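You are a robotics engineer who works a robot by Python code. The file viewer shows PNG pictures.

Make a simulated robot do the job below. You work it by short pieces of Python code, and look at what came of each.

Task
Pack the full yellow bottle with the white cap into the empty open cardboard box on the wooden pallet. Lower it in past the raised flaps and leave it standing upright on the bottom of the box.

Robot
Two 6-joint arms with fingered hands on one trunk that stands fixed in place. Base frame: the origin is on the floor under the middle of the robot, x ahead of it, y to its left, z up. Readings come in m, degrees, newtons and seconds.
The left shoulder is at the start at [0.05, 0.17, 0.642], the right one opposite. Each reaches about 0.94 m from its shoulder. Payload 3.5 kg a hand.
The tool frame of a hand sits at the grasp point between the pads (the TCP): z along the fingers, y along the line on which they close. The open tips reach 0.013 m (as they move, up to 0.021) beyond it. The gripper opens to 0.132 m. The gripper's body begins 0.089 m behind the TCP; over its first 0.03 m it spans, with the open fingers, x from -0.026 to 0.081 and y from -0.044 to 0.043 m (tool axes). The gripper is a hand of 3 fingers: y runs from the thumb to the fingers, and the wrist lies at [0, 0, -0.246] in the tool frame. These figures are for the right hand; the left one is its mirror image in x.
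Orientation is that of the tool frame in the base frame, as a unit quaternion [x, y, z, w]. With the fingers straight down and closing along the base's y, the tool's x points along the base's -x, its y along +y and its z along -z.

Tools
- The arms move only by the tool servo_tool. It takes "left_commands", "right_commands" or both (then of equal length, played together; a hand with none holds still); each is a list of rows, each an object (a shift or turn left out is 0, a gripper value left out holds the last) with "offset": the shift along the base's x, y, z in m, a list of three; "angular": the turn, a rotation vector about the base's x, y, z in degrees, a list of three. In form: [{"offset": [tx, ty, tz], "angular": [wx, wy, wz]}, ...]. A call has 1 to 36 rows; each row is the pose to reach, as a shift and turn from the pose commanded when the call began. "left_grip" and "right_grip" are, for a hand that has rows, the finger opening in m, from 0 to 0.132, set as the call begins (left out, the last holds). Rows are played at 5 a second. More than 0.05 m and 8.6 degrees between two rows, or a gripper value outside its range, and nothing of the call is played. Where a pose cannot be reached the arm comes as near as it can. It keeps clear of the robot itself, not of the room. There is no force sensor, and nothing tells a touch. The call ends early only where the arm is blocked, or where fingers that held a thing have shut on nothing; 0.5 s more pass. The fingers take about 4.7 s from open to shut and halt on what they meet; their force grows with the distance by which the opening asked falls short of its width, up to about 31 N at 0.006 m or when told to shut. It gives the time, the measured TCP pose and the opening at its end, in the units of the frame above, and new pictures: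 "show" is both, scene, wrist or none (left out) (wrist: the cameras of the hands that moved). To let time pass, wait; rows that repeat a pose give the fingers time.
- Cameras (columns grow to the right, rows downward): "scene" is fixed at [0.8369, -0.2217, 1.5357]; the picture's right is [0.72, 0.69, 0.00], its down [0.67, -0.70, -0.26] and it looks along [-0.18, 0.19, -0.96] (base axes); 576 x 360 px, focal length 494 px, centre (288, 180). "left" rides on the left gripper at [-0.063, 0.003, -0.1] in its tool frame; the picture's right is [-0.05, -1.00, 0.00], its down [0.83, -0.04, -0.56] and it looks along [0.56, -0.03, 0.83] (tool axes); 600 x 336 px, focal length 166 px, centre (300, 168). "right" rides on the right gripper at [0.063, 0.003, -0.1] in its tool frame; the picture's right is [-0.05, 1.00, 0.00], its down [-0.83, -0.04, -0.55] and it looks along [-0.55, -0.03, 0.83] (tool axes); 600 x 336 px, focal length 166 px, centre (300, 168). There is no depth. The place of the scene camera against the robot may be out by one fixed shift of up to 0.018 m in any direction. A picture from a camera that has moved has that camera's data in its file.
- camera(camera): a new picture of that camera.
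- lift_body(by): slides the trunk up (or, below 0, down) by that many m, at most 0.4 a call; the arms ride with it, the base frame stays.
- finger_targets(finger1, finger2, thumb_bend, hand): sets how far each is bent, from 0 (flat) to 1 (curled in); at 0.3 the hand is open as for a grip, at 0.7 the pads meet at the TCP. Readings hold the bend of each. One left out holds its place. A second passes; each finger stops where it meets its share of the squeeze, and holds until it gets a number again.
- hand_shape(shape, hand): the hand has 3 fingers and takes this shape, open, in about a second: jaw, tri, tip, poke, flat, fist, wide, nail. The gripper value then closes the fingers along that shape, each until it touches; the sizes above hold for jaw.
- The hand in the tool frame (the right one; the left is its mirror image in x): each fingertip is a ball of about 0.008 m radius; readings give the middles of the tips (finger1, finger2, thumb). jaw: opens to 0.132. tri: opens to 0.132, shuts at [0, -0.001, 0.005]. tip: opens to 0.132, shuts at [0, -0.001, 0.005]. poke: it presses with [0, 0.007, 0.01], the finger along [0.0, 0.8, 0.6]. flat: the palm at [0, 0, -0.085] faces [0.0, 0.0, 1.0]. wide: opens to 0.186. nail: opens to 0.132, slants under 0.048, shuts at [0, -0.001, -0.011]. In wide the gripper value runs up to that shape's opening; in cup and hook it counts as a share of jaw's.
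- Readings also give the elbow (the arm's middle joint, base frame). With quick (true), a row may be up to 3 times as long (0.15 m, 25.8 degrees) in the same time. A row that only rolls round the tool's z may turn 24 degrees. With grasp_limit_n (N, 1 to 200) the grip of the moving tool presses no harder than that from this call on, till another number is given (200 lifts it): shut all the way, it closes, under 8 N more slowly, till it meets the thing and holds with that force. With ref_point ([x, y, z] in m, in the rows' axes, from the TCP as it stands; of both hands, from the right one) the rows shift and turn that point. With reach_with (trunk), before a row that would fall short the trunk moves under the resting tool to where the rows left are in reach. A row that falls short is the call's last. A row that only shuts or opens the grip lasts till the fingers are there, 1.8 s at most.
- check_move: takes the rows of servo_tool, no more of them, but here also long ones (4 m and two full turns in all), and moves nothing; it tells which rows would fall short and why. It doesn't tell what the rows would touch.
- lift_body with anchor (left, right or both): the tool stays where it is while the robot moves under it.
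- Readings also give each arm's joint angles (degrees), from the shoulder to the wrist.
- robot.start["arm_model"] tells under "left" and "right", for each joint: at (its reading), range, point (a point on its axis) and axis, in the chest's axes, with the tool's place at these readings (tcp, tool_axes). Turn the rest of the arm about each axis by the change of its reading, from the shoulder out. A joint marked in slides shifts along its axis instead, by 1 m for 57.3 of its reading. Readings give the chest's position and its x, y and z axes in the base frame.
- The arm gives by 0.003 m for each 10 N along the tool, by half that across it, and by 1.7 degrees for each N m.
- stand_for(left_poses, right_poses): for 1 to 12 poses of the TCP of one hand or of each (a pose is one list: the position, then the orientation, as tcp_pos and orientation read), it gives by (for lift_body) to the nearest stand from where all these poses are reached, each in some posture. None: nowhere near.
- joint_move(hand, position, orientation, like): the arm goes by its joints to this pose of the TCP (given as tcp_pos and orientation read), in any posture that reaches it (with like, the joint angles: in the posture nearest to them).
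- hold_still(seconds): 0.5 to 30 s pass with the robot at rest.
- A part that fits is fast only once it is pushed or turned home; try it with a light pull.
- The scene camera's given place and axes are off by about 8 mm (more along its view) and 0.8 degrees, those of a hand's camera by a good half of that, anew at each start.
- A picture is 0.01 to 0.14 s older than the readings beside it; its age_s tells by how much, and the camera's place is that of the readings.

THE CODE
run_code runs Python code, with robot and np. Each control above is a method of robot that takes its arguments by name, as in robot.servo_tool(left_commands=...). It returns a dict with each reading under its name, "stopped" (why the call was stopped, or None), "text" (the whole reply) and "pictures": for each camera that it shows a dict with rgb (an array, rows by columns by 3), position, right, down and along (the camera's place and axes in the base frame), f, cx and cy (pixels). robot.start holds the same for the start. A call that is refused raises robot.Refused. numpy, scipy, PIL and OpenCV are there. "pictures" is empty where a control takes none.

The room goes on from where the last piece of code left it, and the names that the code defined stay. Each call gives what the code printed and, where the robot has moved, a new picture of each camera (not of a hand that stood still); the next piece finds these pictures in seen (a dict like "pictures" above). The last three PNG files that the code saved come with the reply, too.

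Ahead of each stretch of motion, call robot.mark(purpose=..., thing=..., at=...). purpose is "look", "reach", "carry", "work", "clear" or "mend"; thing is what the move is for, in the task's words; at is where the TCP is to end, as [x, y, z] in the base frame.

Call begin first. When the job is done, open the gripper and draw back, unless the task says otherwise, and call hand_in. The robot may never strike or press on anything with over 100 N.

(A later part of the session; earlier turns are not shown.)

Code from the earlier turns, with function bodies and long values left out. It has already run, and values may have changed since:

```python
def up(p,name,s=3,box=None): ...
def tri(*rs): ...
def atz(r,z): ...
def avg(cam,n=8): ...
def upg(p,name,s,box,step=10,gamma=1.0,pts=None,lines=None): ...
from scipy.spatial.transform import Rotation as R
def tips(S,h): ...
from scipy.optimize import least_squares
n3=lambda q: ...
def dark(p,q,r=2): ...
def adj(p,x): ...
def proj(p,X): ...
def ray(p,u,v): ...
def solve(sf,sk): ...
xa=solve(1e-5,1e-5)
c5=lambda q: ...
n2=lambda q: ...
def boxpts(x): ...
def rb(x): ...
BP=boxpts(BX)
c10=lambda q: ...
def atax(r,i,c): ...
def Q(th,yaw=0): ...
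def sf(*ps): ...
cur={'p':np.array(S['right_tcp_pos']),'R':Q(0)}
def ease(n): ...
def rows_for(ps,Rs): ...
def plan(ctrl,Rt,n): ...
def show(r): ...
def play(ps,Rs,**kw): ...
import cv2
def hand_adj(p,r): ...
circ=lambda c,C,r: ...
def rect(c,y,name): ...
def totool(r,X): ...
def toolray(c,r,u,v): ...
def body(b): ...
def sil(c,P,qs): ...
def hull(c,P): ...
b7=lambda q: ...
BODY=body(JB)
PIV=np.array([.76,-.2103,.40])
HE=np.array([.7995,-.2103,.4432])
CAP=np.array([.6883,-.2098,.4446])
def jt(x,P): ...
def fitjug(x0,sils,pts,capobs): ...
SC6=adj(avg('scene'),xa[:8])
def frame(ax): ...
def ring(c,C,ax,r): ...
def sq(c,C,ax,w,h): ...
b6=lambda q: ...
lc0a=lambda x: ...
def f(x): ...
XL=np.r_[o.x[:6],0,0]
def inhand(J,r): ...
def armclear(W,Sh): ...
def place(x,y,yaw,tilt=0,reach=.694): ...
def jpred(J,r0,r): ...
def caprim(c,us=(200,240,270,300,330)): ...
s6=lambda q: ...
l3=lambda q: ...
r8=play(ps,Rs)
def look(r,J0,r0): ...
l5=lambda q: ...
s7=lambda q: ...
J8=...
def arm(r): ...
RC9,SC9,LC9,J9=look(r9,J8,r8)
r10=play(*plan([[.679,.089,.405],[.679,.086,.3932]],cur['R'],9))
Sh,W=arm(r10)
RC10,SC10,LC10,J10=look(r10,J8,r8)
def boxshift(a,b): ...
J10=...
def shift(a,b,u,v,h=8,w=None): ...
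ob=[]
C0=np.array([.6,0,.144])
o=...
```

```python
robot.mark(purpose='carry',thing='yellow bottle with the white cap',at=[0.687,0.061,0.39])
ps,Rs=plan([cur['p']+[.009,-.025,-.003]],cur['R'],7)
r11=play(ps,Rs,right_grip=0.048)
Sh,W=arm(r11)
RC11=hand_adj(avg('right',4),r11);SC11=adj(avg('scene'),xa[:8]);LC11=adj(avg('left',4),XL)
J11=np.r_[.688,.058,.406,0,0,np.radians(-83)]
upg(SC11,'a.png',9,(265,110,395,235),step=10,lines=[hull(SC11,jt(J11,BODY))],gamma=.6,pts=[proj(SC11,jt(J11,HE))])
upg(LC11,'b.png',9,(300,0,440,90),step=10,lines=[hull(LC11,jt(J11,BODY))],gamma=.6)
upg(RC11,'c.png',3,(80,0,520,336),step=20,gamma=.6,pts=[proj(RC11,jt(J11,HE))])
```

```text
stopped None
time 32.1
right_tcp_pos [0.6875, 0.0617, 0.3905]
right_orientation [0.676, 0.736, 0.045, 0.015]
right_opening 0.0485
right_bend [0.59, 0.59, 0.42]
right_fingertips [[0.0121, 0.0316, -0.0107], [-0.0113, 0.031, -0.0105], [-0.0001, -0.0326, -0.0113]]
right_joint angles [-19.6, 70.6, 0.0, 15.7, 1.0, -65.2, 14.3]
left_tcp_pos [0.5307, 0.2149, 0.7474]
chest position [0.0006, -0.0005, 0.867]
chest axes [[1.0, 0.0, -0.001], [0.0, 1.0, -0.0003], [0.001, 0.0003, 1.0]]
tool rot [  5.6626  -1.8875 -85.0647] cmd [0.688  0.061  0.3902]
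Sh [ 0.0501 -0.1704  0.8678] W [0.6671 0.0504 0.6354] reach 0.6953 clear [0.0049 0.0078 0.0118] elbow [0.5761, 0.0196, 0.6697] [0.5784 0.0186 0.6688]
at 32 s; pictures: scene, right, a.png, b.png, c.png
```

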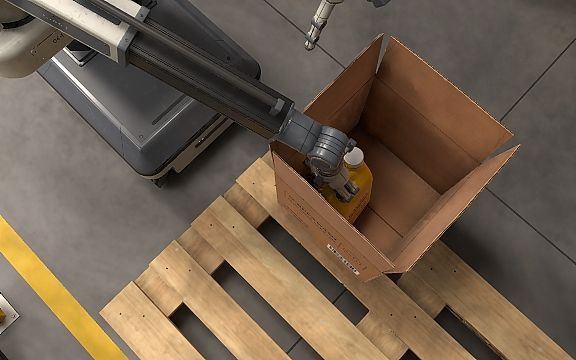

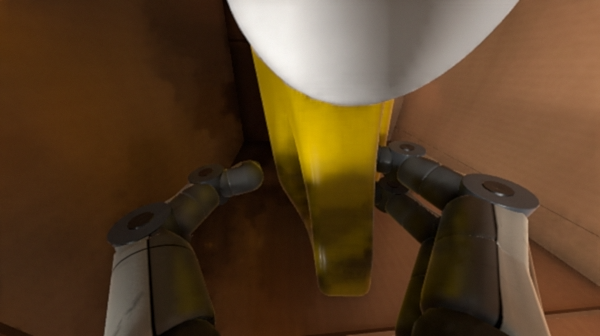

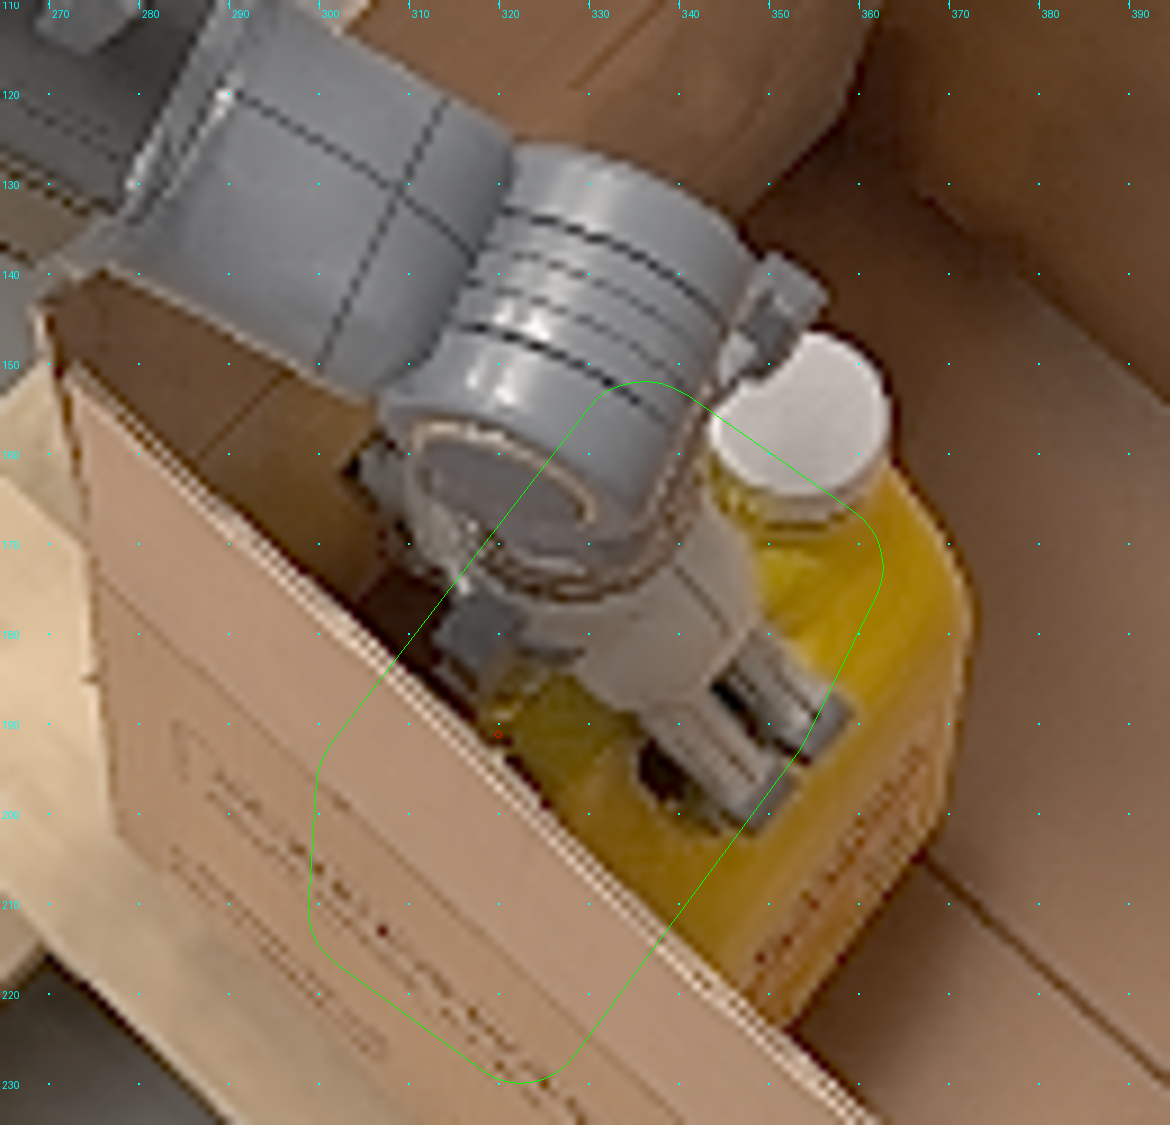

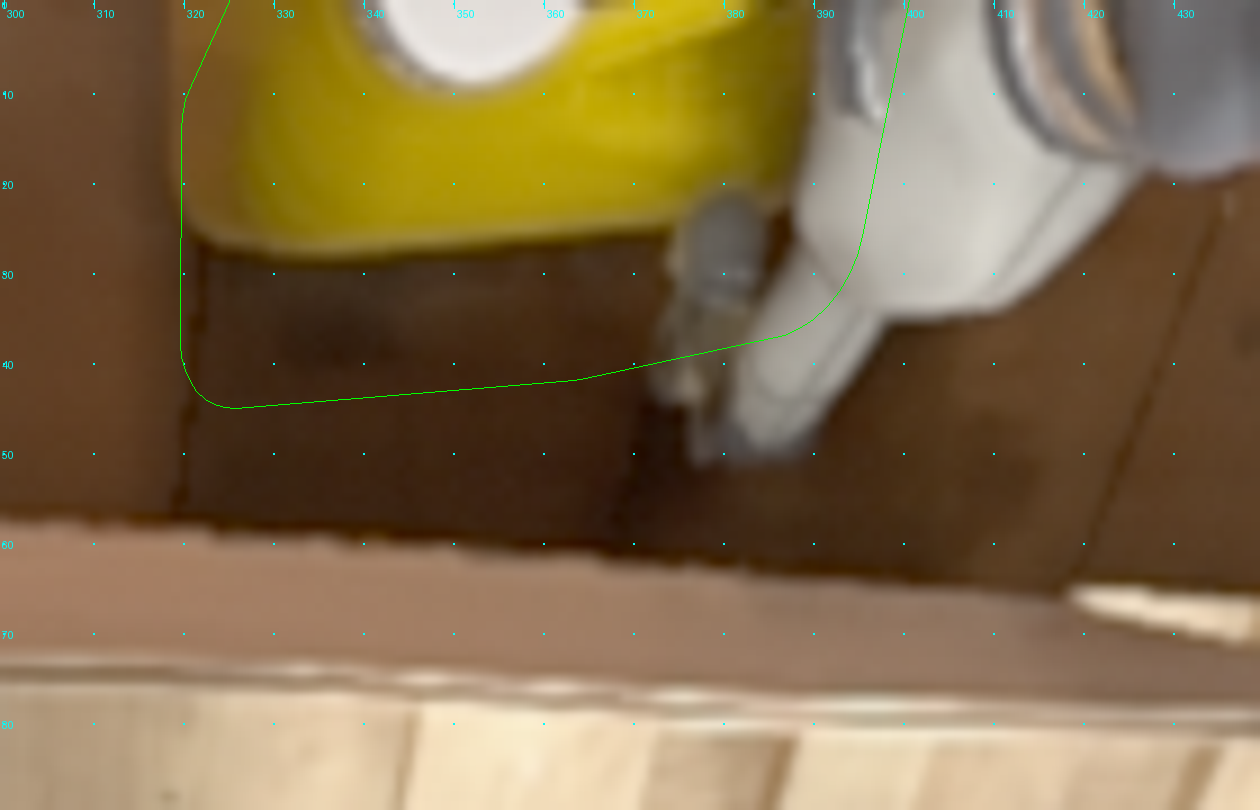

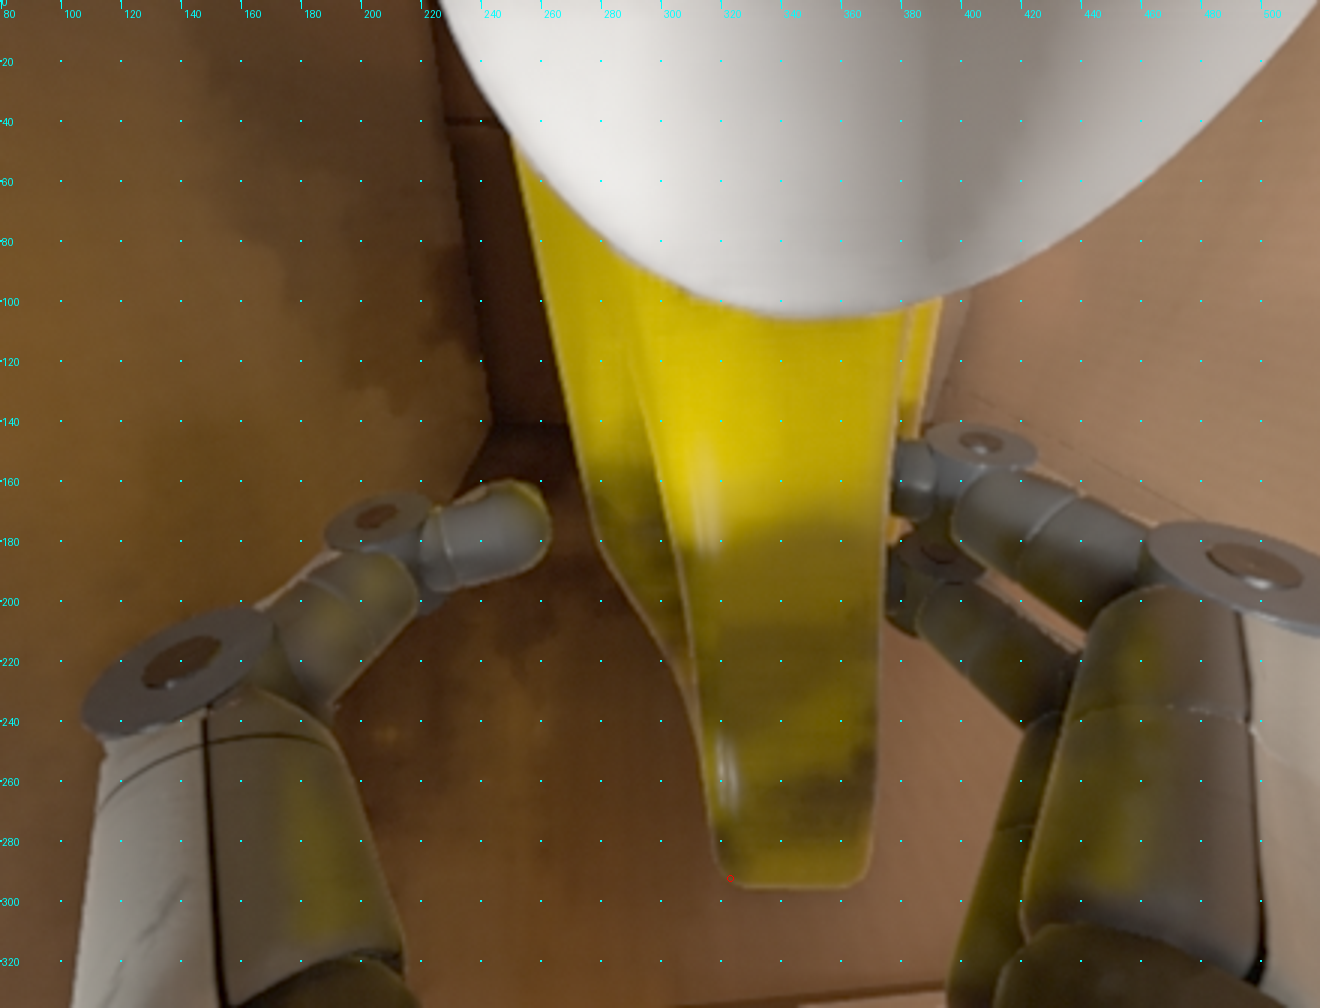

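```python
RC11b=hand_adj(avg('right',4),r11);SC11b=adj(avg('scene'),xa[:8]);LC11b=adj(avg('left',4),XL)
print('change',np.abs(RC11b['rgb']-RC11['rgb']).mean(),np.abs(SC11b['rgb']-SC11['rgb'])[140:230,300:380].mean())
s9=lambda q:(265+q[0]/9-.5,110+q[1]/9-.5);l9=lambda q:(300+q[0]/9-.5,q[1]/9-.5)
J11=fitjug(J11,[(SC11,[s9(q) for q in[(795,1022),(860,932),(930,838),(958,740),(972,625)]]),(LC11,[l9(q) for q in[(165,60),(172,190),(210,240),(300,260),(480,250),(650,236)]])],[(RC11,HE,(345,295),.2)],[(RC11,[(227,0),(250,45),(290,87),(352,106),(400,96),(460,61),(518,0)]),(SC11,[s9(q) for q in[(890,415),(860,352),(805,495),(740,470),(712,420),(865,468)]]),(LC11,[l9(q) for q in[(382,5),(470,86),(550,52),(583,5)]])])
print((R.from_rotvec(J11[3:])).as_euler('ZYX',degrees=True))
print('tips in jug frame',R.from_rotvec(J11[3:]).inv().apply(tips(r11,'right')-J11[:3])+PIV)
print('bottom corners',jt(J11,[[.665,-.25,.144],[.665,-.17,.144],[.811,-.25,.144],[.811,-.17,.144]]),'cap',jt(J11,CAP),'HE',jt(J11,HE))
upg(SC11b,'a.png',9,(265,110,395,235),step=10,lines=[hull(SC11,jt(J11,BODY))],gamma=.6,pts=[proj(SC11,jt(J11,HE))])
```

```text
change 0.6663413525132275 0.30734375
piv [0.7025 0.0632 0.409 ] rot [  6.3945  -5.0446 -83.6075] min [0.6552 0.0019 0.1491] max [0.787  0.1752 0.3353] 
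 [ 0.9  0.7  0.7  0.4  0.3  0.3 -0.3  0.3  0.9  1.2  0.9 -0.6 -0.5  1.3
  1.6  1.7  1.2  0.4 -0.2 -1.1  0.6 -0.9  0.6 -1.3 -1.9  0.7 -0.1 -0.4
 -0.8 -1.8]
[-83.704    0.4655   7.4253]
tips in jug frame [[ 0.749  -0.1953  0.3932]
 [ 0.7724 -0.1965  0.3924]
 [ 0.7596 -0.2597  0.3963]]
bottom corners [[0.6856 0.159  0.1508]
 [0.7645 0.1676 0.1612]
 [0.7016 0.0139 0.1496]
 [0.7805 0.0225 0.16  ]] cap [0.6894 0.1335 0.4539] HE [0.7013 0.023  0.4515]
at 32 s; pictures: a.png
```

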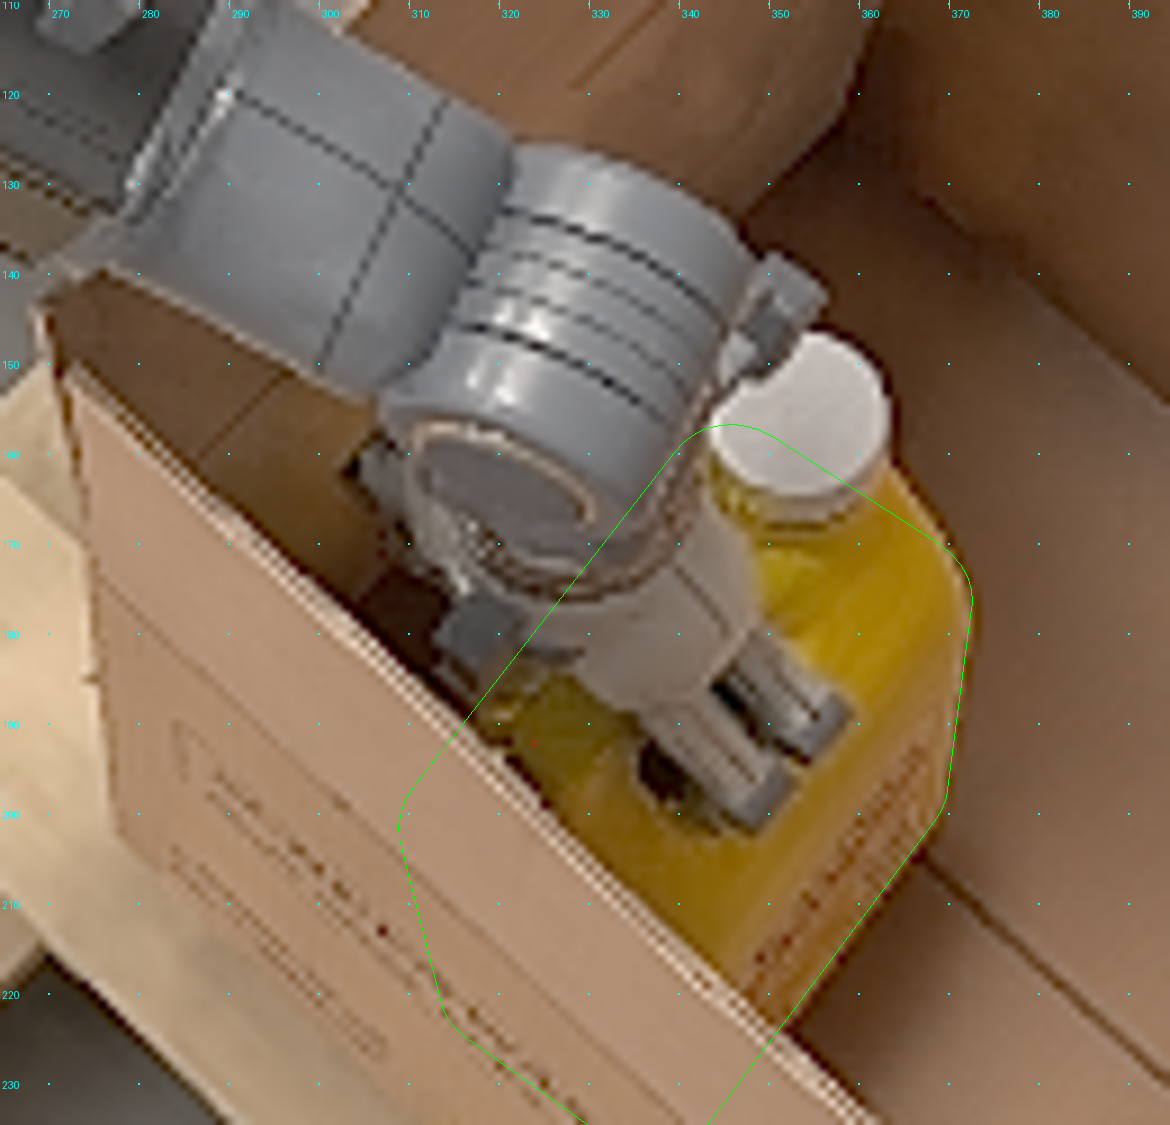

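```python
robot.mark(purpose='carry',thing='yellow bottle with the white cap',at=[0.707,0.065,0.392])
def about_wrist(deg,n,extra=(0,0,0)):
    Wc=cur['p']+cur['R'].apply([0,0,-.246]);axis=np.array([.11,-.994,0]);ps=[];Rs=[]
    for s in ease(n):
        Rm=R.from_rotvec(axis*np.radians(deg)*s)*cur['R'];Rs.append(Rm);ps.append(Wc+np.array(extra)*s+Rm.apply([0,0,.246]))
    return ps,Rs
print(tips(r11,'right'))
r12=play(*about_wrist(1.0,3,(-.001,0,-.001)),right_grip=0.058)
Sh,W=arm(r12);print(tips(r12,'right'))
def look2(r,J):
    a=hand_adj(avg('right',4),r);b=adj(avg('scene'),xa[:8]);c=adj(avg('left',4),XL)
    upg(b,'a.png',9,(265,110,395,235),step=10,lines=[hull(b,jt(J,BODY))],gamma=.6,pts=[proj(b,jt(J,HE)),proj(b,jt(J,CAP))])
    upg(c,'b.png',9,(300,0,440,90),step=10,lines=[hull(c,jt(J,BODY))],gamma=.6)
    upg(a,'c.png',3,(80,0,600,336),step=20,gamma=.6,pts=[proj(a,jt(J,HE))]);return a,b,c
RC12,SC12,LC12=look2(r12,J11)
```

```text
[[0.7169 0.0759 0.4044]
 [0.7184 0.0525 0.4032]
 [0.6542 0.0584 0.3989]]
stopped None
time 33.4
right_tcp_pos [0.6895, 0.0611, 0.3922]
right_orientation [0.676, 0.735, 0.054, 0.018]
right_opening 0.059
right_bend [0.54, 0.53, 0.42]
right_fingertips [[0.0118, 0.0373, -0.0033], [-0.0124, 0.0376, -0.003], [0.0003, -0.0378, -0.005]]
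right_joint angles [-19.5, 70.6, 0.0, 15.6, 1.1, -64.1, 14.3]
left_tcp_pos [0.5306, 0.2148, 0.7475]
chest position [0.0005, -0.0006, 0.867]
chest axes [[1.0, 0.0, -0.0009], [0.0, 1.0, -0.0002], [0.0009, 0.0002, 1.0]]
tool rot [  6.7989  -2.2663 -85.1118] cmd [0.6912 0.0615 0.3896]
Sh [ 0.05   -0.1705  0.8678] W [0.665  0.0476 0.6366] reach 0.6923 clear [0.0052 0.0099 0.013 ] elbow [0.5756, 0.0141, 0.6725] [0.5762 0.0161 0.67  ]
[[0.7251 0.0757 0.3999]
 [0.7275 0.0516 0.3985]
 [0.6515 0.0581 0.3933]]
at 34 s; pictures: scene, right, a.png, b.png, c.png
```

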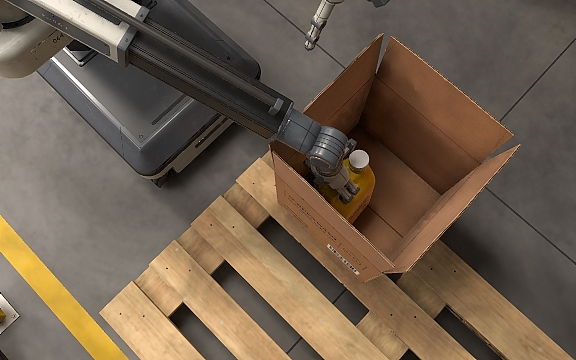

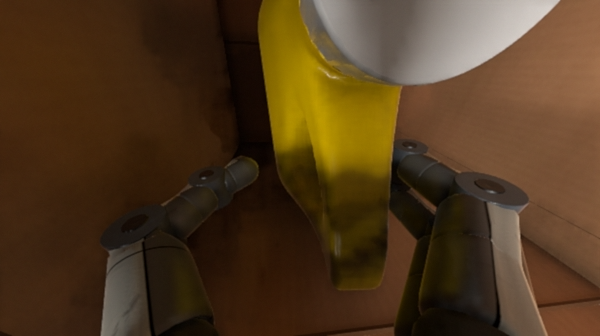

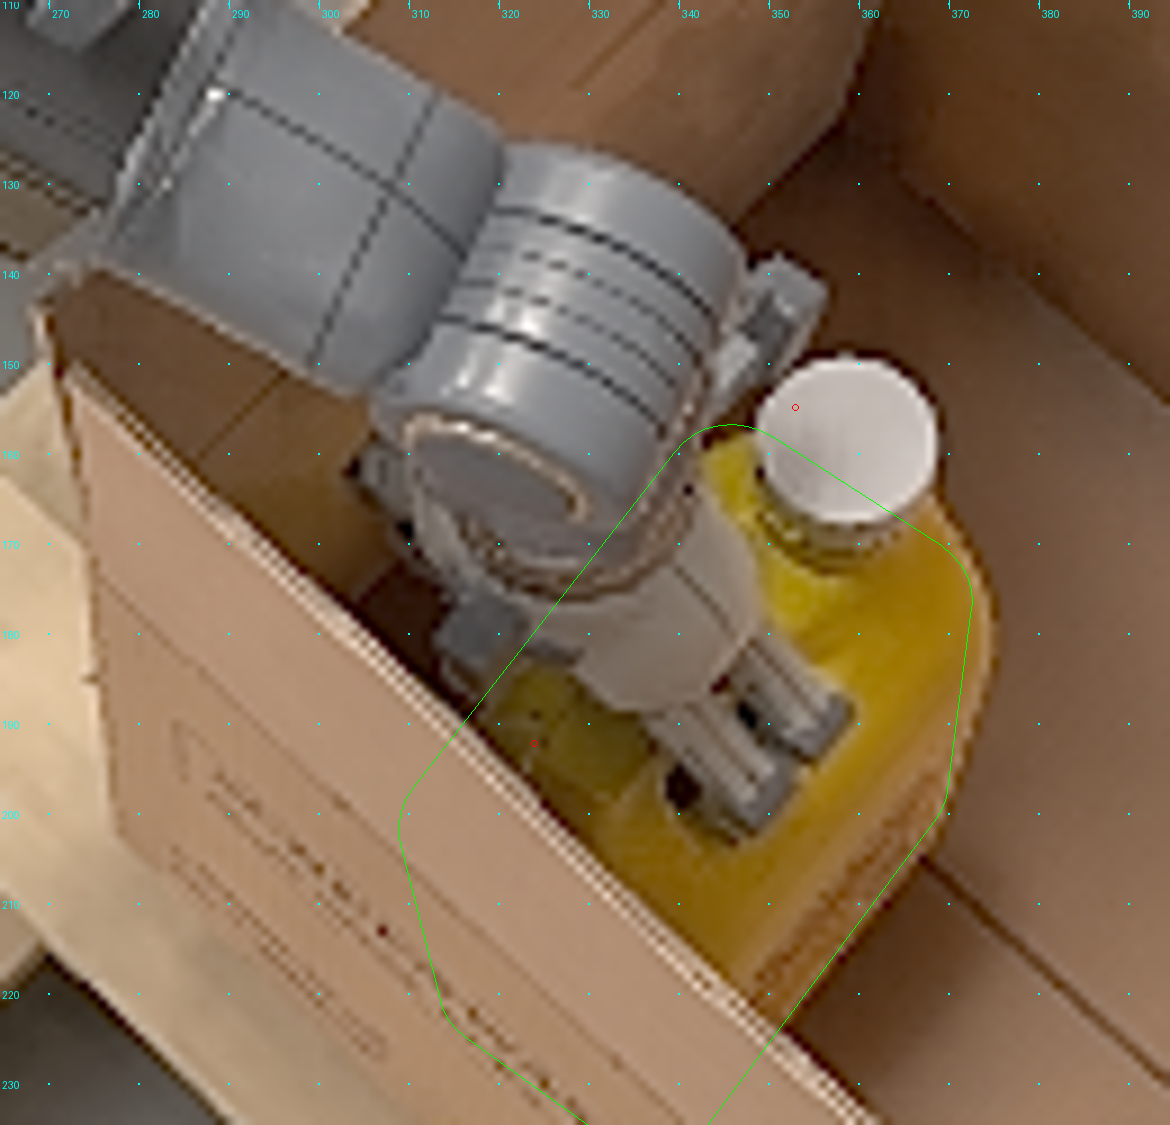

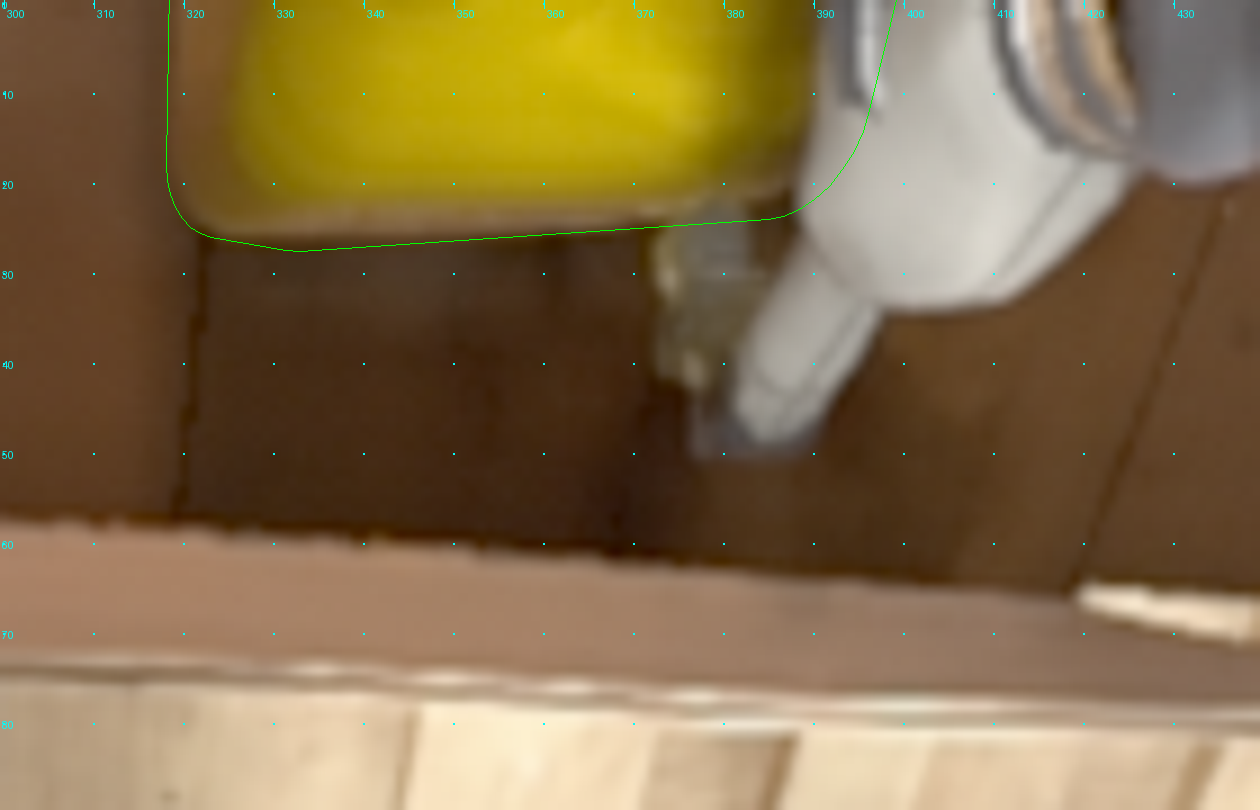

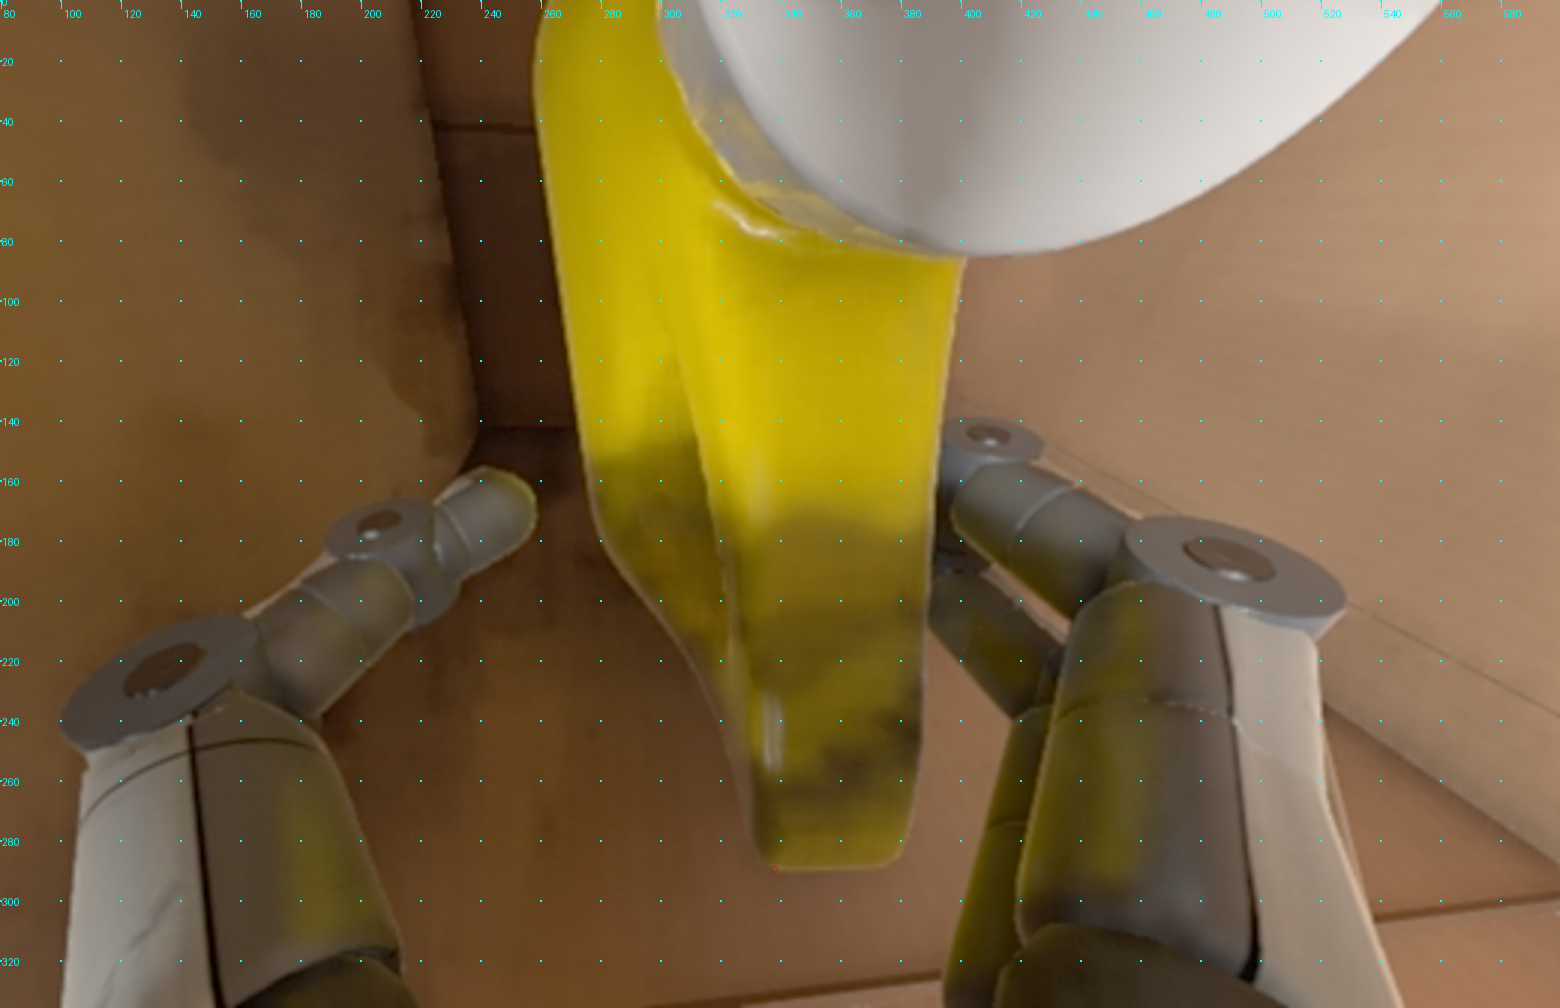

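```python
robot.mark(purpose='clear',thing='yellow bottle with the white cap',at=[0.724,0.066,0.398])
ps,Rs=about_wrist(7.7,8,(0,.001,.003))
print(robot.check_move(right_commands=rows_for(ps,Rs))['text'][:60])
r13=play(ps,Rs,right_grip=0.115)
Sh,W=arm(r13);print(tips(r13,'right'))
J13=np.r_[.7355,.0668,.407,0,0,np.radians(-83.7)]
RC13,SC13,LC13=look2(r13,J13)
```

```text
every row is in reach
right fingertips at the last pose, as 
stopped None
time 35.7
right_tcp_pos [0.7225, 0.0651, 0.3982]
right_orientation [0.669, 0.733, 0.101, 0.063]
right_opening 0.1165
right_bend [0.35, 0.35, 0.35]
right_fingertips [[0.0114, 0.067, 0.0059], [-0.0121, 0.0658, 0.0045], [0.0005, -0.0665, 0.0041]]
right_joint angles [-19.6, 70.7, 0.0, 15.6, -1.0, -57.0, 14.9]
left_tcp_pos [0.5308, 0.2149, 0.7475]
chest position [0.0006, -0.0005, 0.867]
chest axes [[1.0, 0.0, -0.0011], [0.0, 1.0, -0.0003], [0.0011, 0.0003, 1.0]]
tool rot [ 12.7326  -7.9421 -84.3378] cmd [0.7236 0.066  0.3982]
Sh [ 0.0501 -0.1704  0.8678] W [0.6665 0.0494 0.6372] reach 0.6938 clear [0.0062 0.0096 0.0134] elbow [0.5784, 0.019, 0.672] [0.5776 0.0177 0.6705]
[[0.7877 0.0824 0.4085]
 [0.7884 0.0589 0.4086]
 [0.6589 0.0603 0.3788]]
at 36 s; pictures: scene, right, a.png, b.png, c.png
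```

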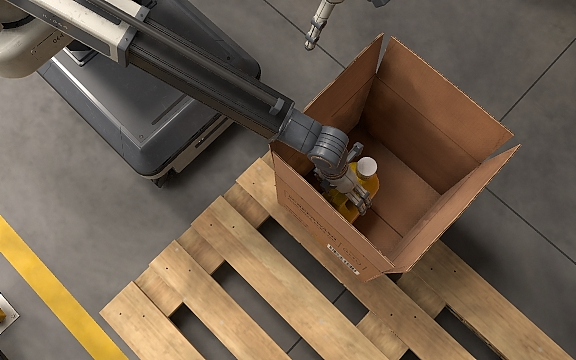

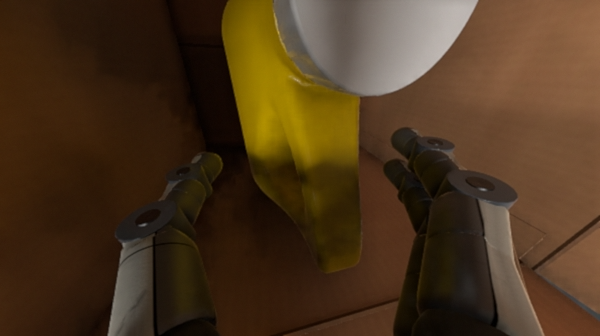

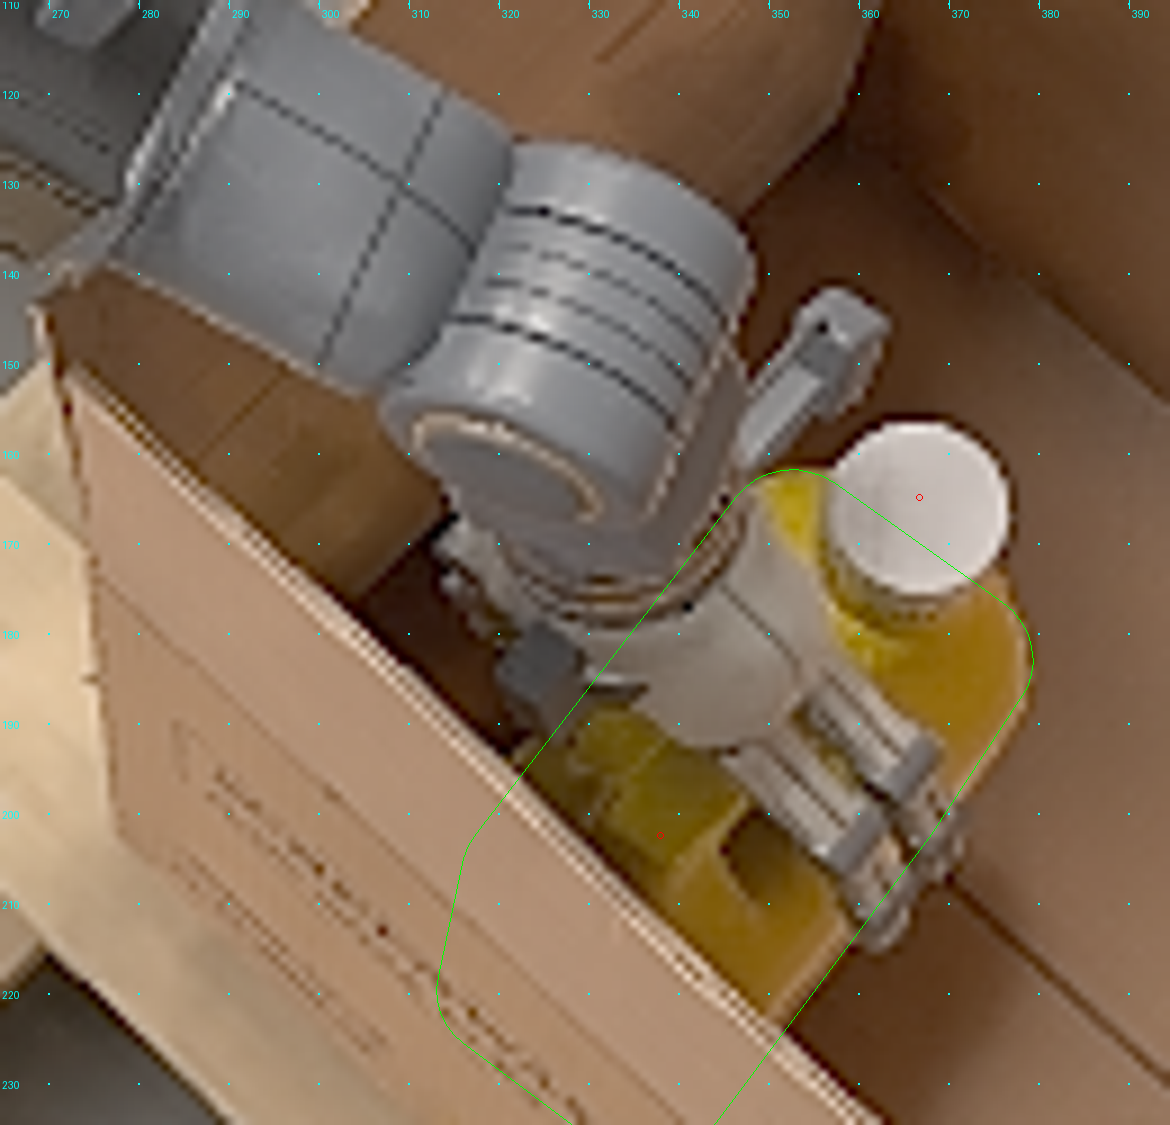

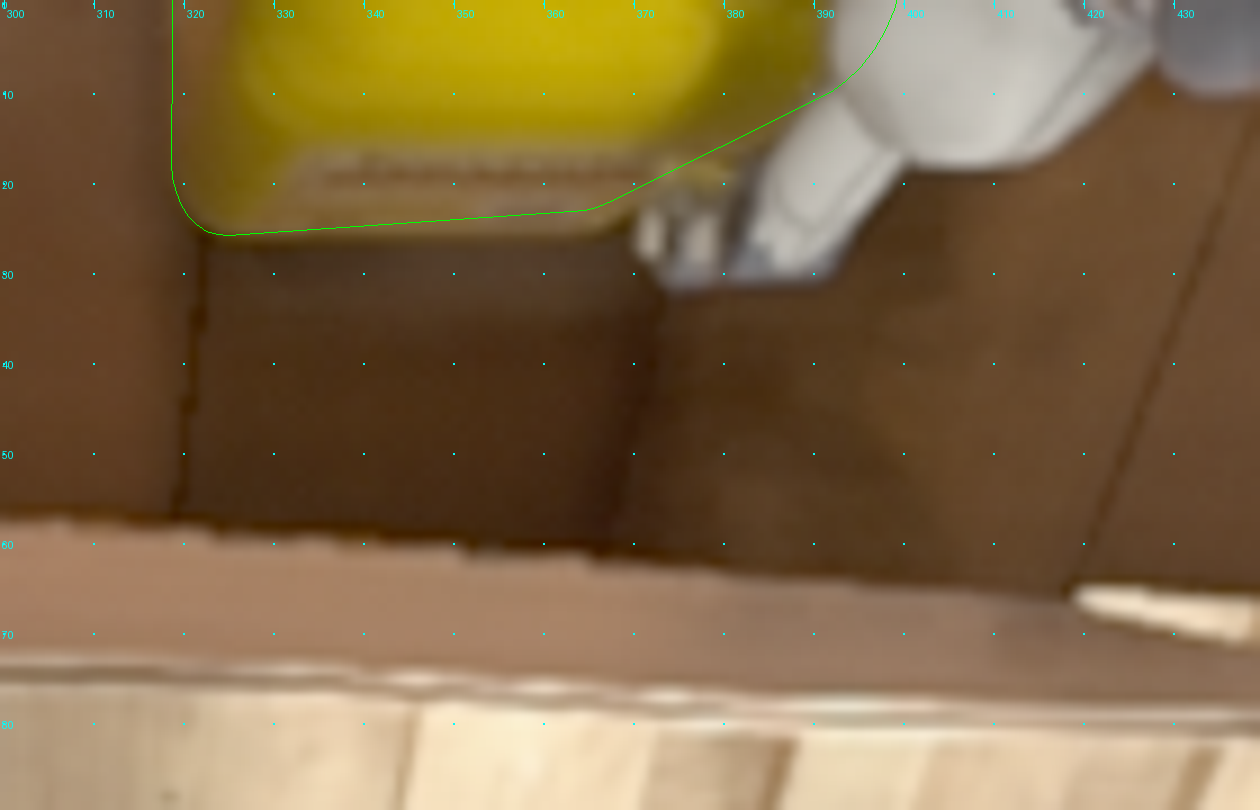

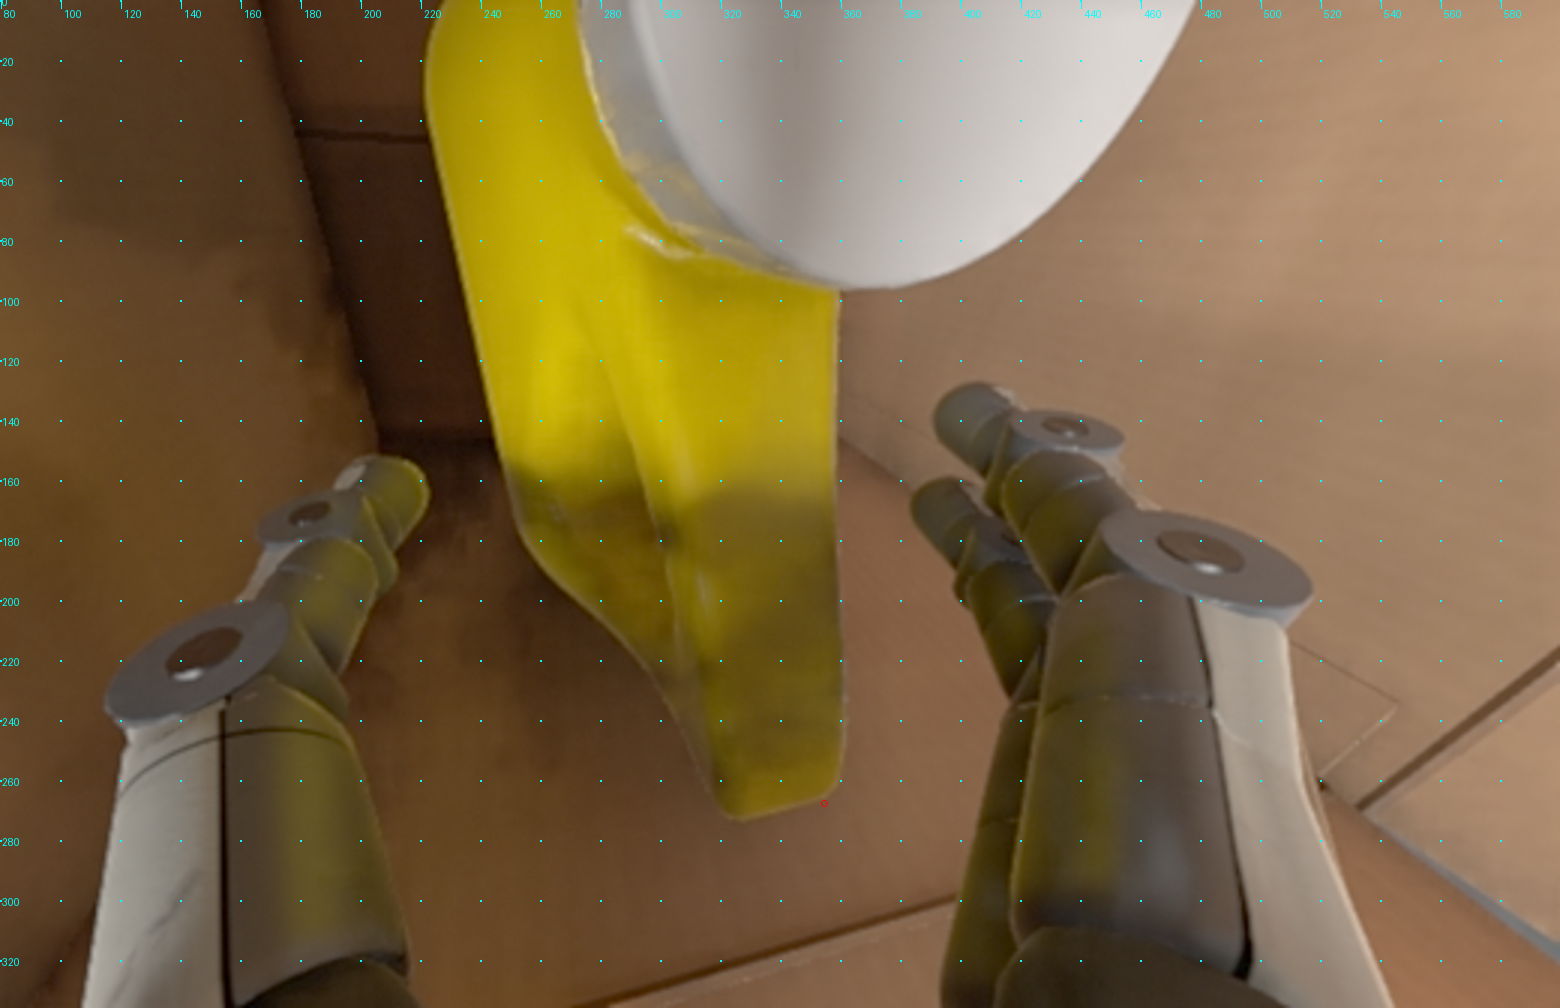

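```python
ps,Rs=plan([[.726,.068,.72],[.725,.07,.735],[.68,-.03,.735]],cur['R'],14)
print(np.array(ps));c=robot.check_move(right_commands=rows_for(ps,Rs))['text'];assert c.startswith('every'),c
assert all(p[2]>.68 or (p[1]>.05 and p[0]>.71) for p in ps)
robot.mark(purpose='clear',thing='yellow bottle with the white cap',at=[0.68,-0.03,0.735])
r14=play(ps,Rs)
RC14,SC14,LC14=look2(r14,J13)
upg(RC14,'c.png',3,(0,0,600,336),step=0,gamma=.7)
print([shift(SC9,SC14,u,v,6) for u,v in[(382,35),(512,134),(519,146),(405,270),(364,280)]])
```

```text
[[ 0.7236  0.0661  0.4033]
 [ 0.7237  0.0662  0.4184]
 [ 0.7239  0.0663  0.4426]
 [ 0.7241  0.0665  0.4749]
 [ 0.7243  0.0666  0.5134]
 [ 0.7243  0.0664  0.5565]
 [ 0.7239  0.0655  0.6018]
 [ 0.7227  0.0628  0.6469]
 [ 0.7193  0.0557  0.6892]
 [ 0.7107  0.0374  0.7213]
 [ 0.6983  0.0104  0.7327]
 [ 0.6883 -0.0116  0.7347]
 [ 0.6821 -0.0253  0.735 ]
 [ 0.68   -0.03    0.735 ]]
stopped None
time 39.1
right_tcp_pos [0.6794, -0.0297, 0.735]
right_orientation [0.67, 0.733, 0.102, 0.063]
right_opening 0.1165
right_bend [0.35, 0.35, 0.35]
right_fingertips [[0.0114, 0.067, 0.0059], [-0.0121, 0.0658, 0.0045], [0.0005, -0.0665, 0.0041]]
right_joint angles [-12.2, 100.5, 0.0, 10.0, 0.9, -86.7, 7.0]
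left_tcp_pos [0.5307, 0.2148, 0.7475]
chest position [0.0005, -0.0006, 0.867]
chest axes [[1.0, 0.0, -0.001], [0.0, 1.0, -0.0002], [0.001, 0.0002, 1.0]]
tool rot [ 12.8515  -7.9377 -84.4169] cmd [ 0.68  -0.03   0.735]
Traceback (most recent call last):
  File "code35", line 9, in <module>
    print([shift(SC9,SC14,u,v,6) for u,v in[(382,35),(512,134),(519,146),(405,270),(364,280)]])
           ~~~~~^^^^^^^^^^^^^^^^
  File "code30", line 5, in shift
    return cv2.findTransformECC(A,B,np.eye(2,3,dtype=np.float32),cv2.MOTION_TRANSLATION,(3,200,1e-7),None,1)[1][:,2]
           ~~~~~~~~~~~~~~~~~~~~^^^^^^^^^^^^^^^^^^^^^^^^^^^^^^^^^^^^^^^^^^^^^^^^^^^^^^^^^^^^^^^^^^^^^^^^^^^^^
cv2.error: OpenCV(4.12.0) /io/opencv/modules/video/src/ecc.cpp:589: error: (-7:Iterations do not converge) The algorithm stopped before its convergence. The correlation is going to be minimized. Images may be uncorrelated or non-overlapped in function 'findTransformECC'
at 39 s; pictures: scene, right, a.png, b.png, c.png
```

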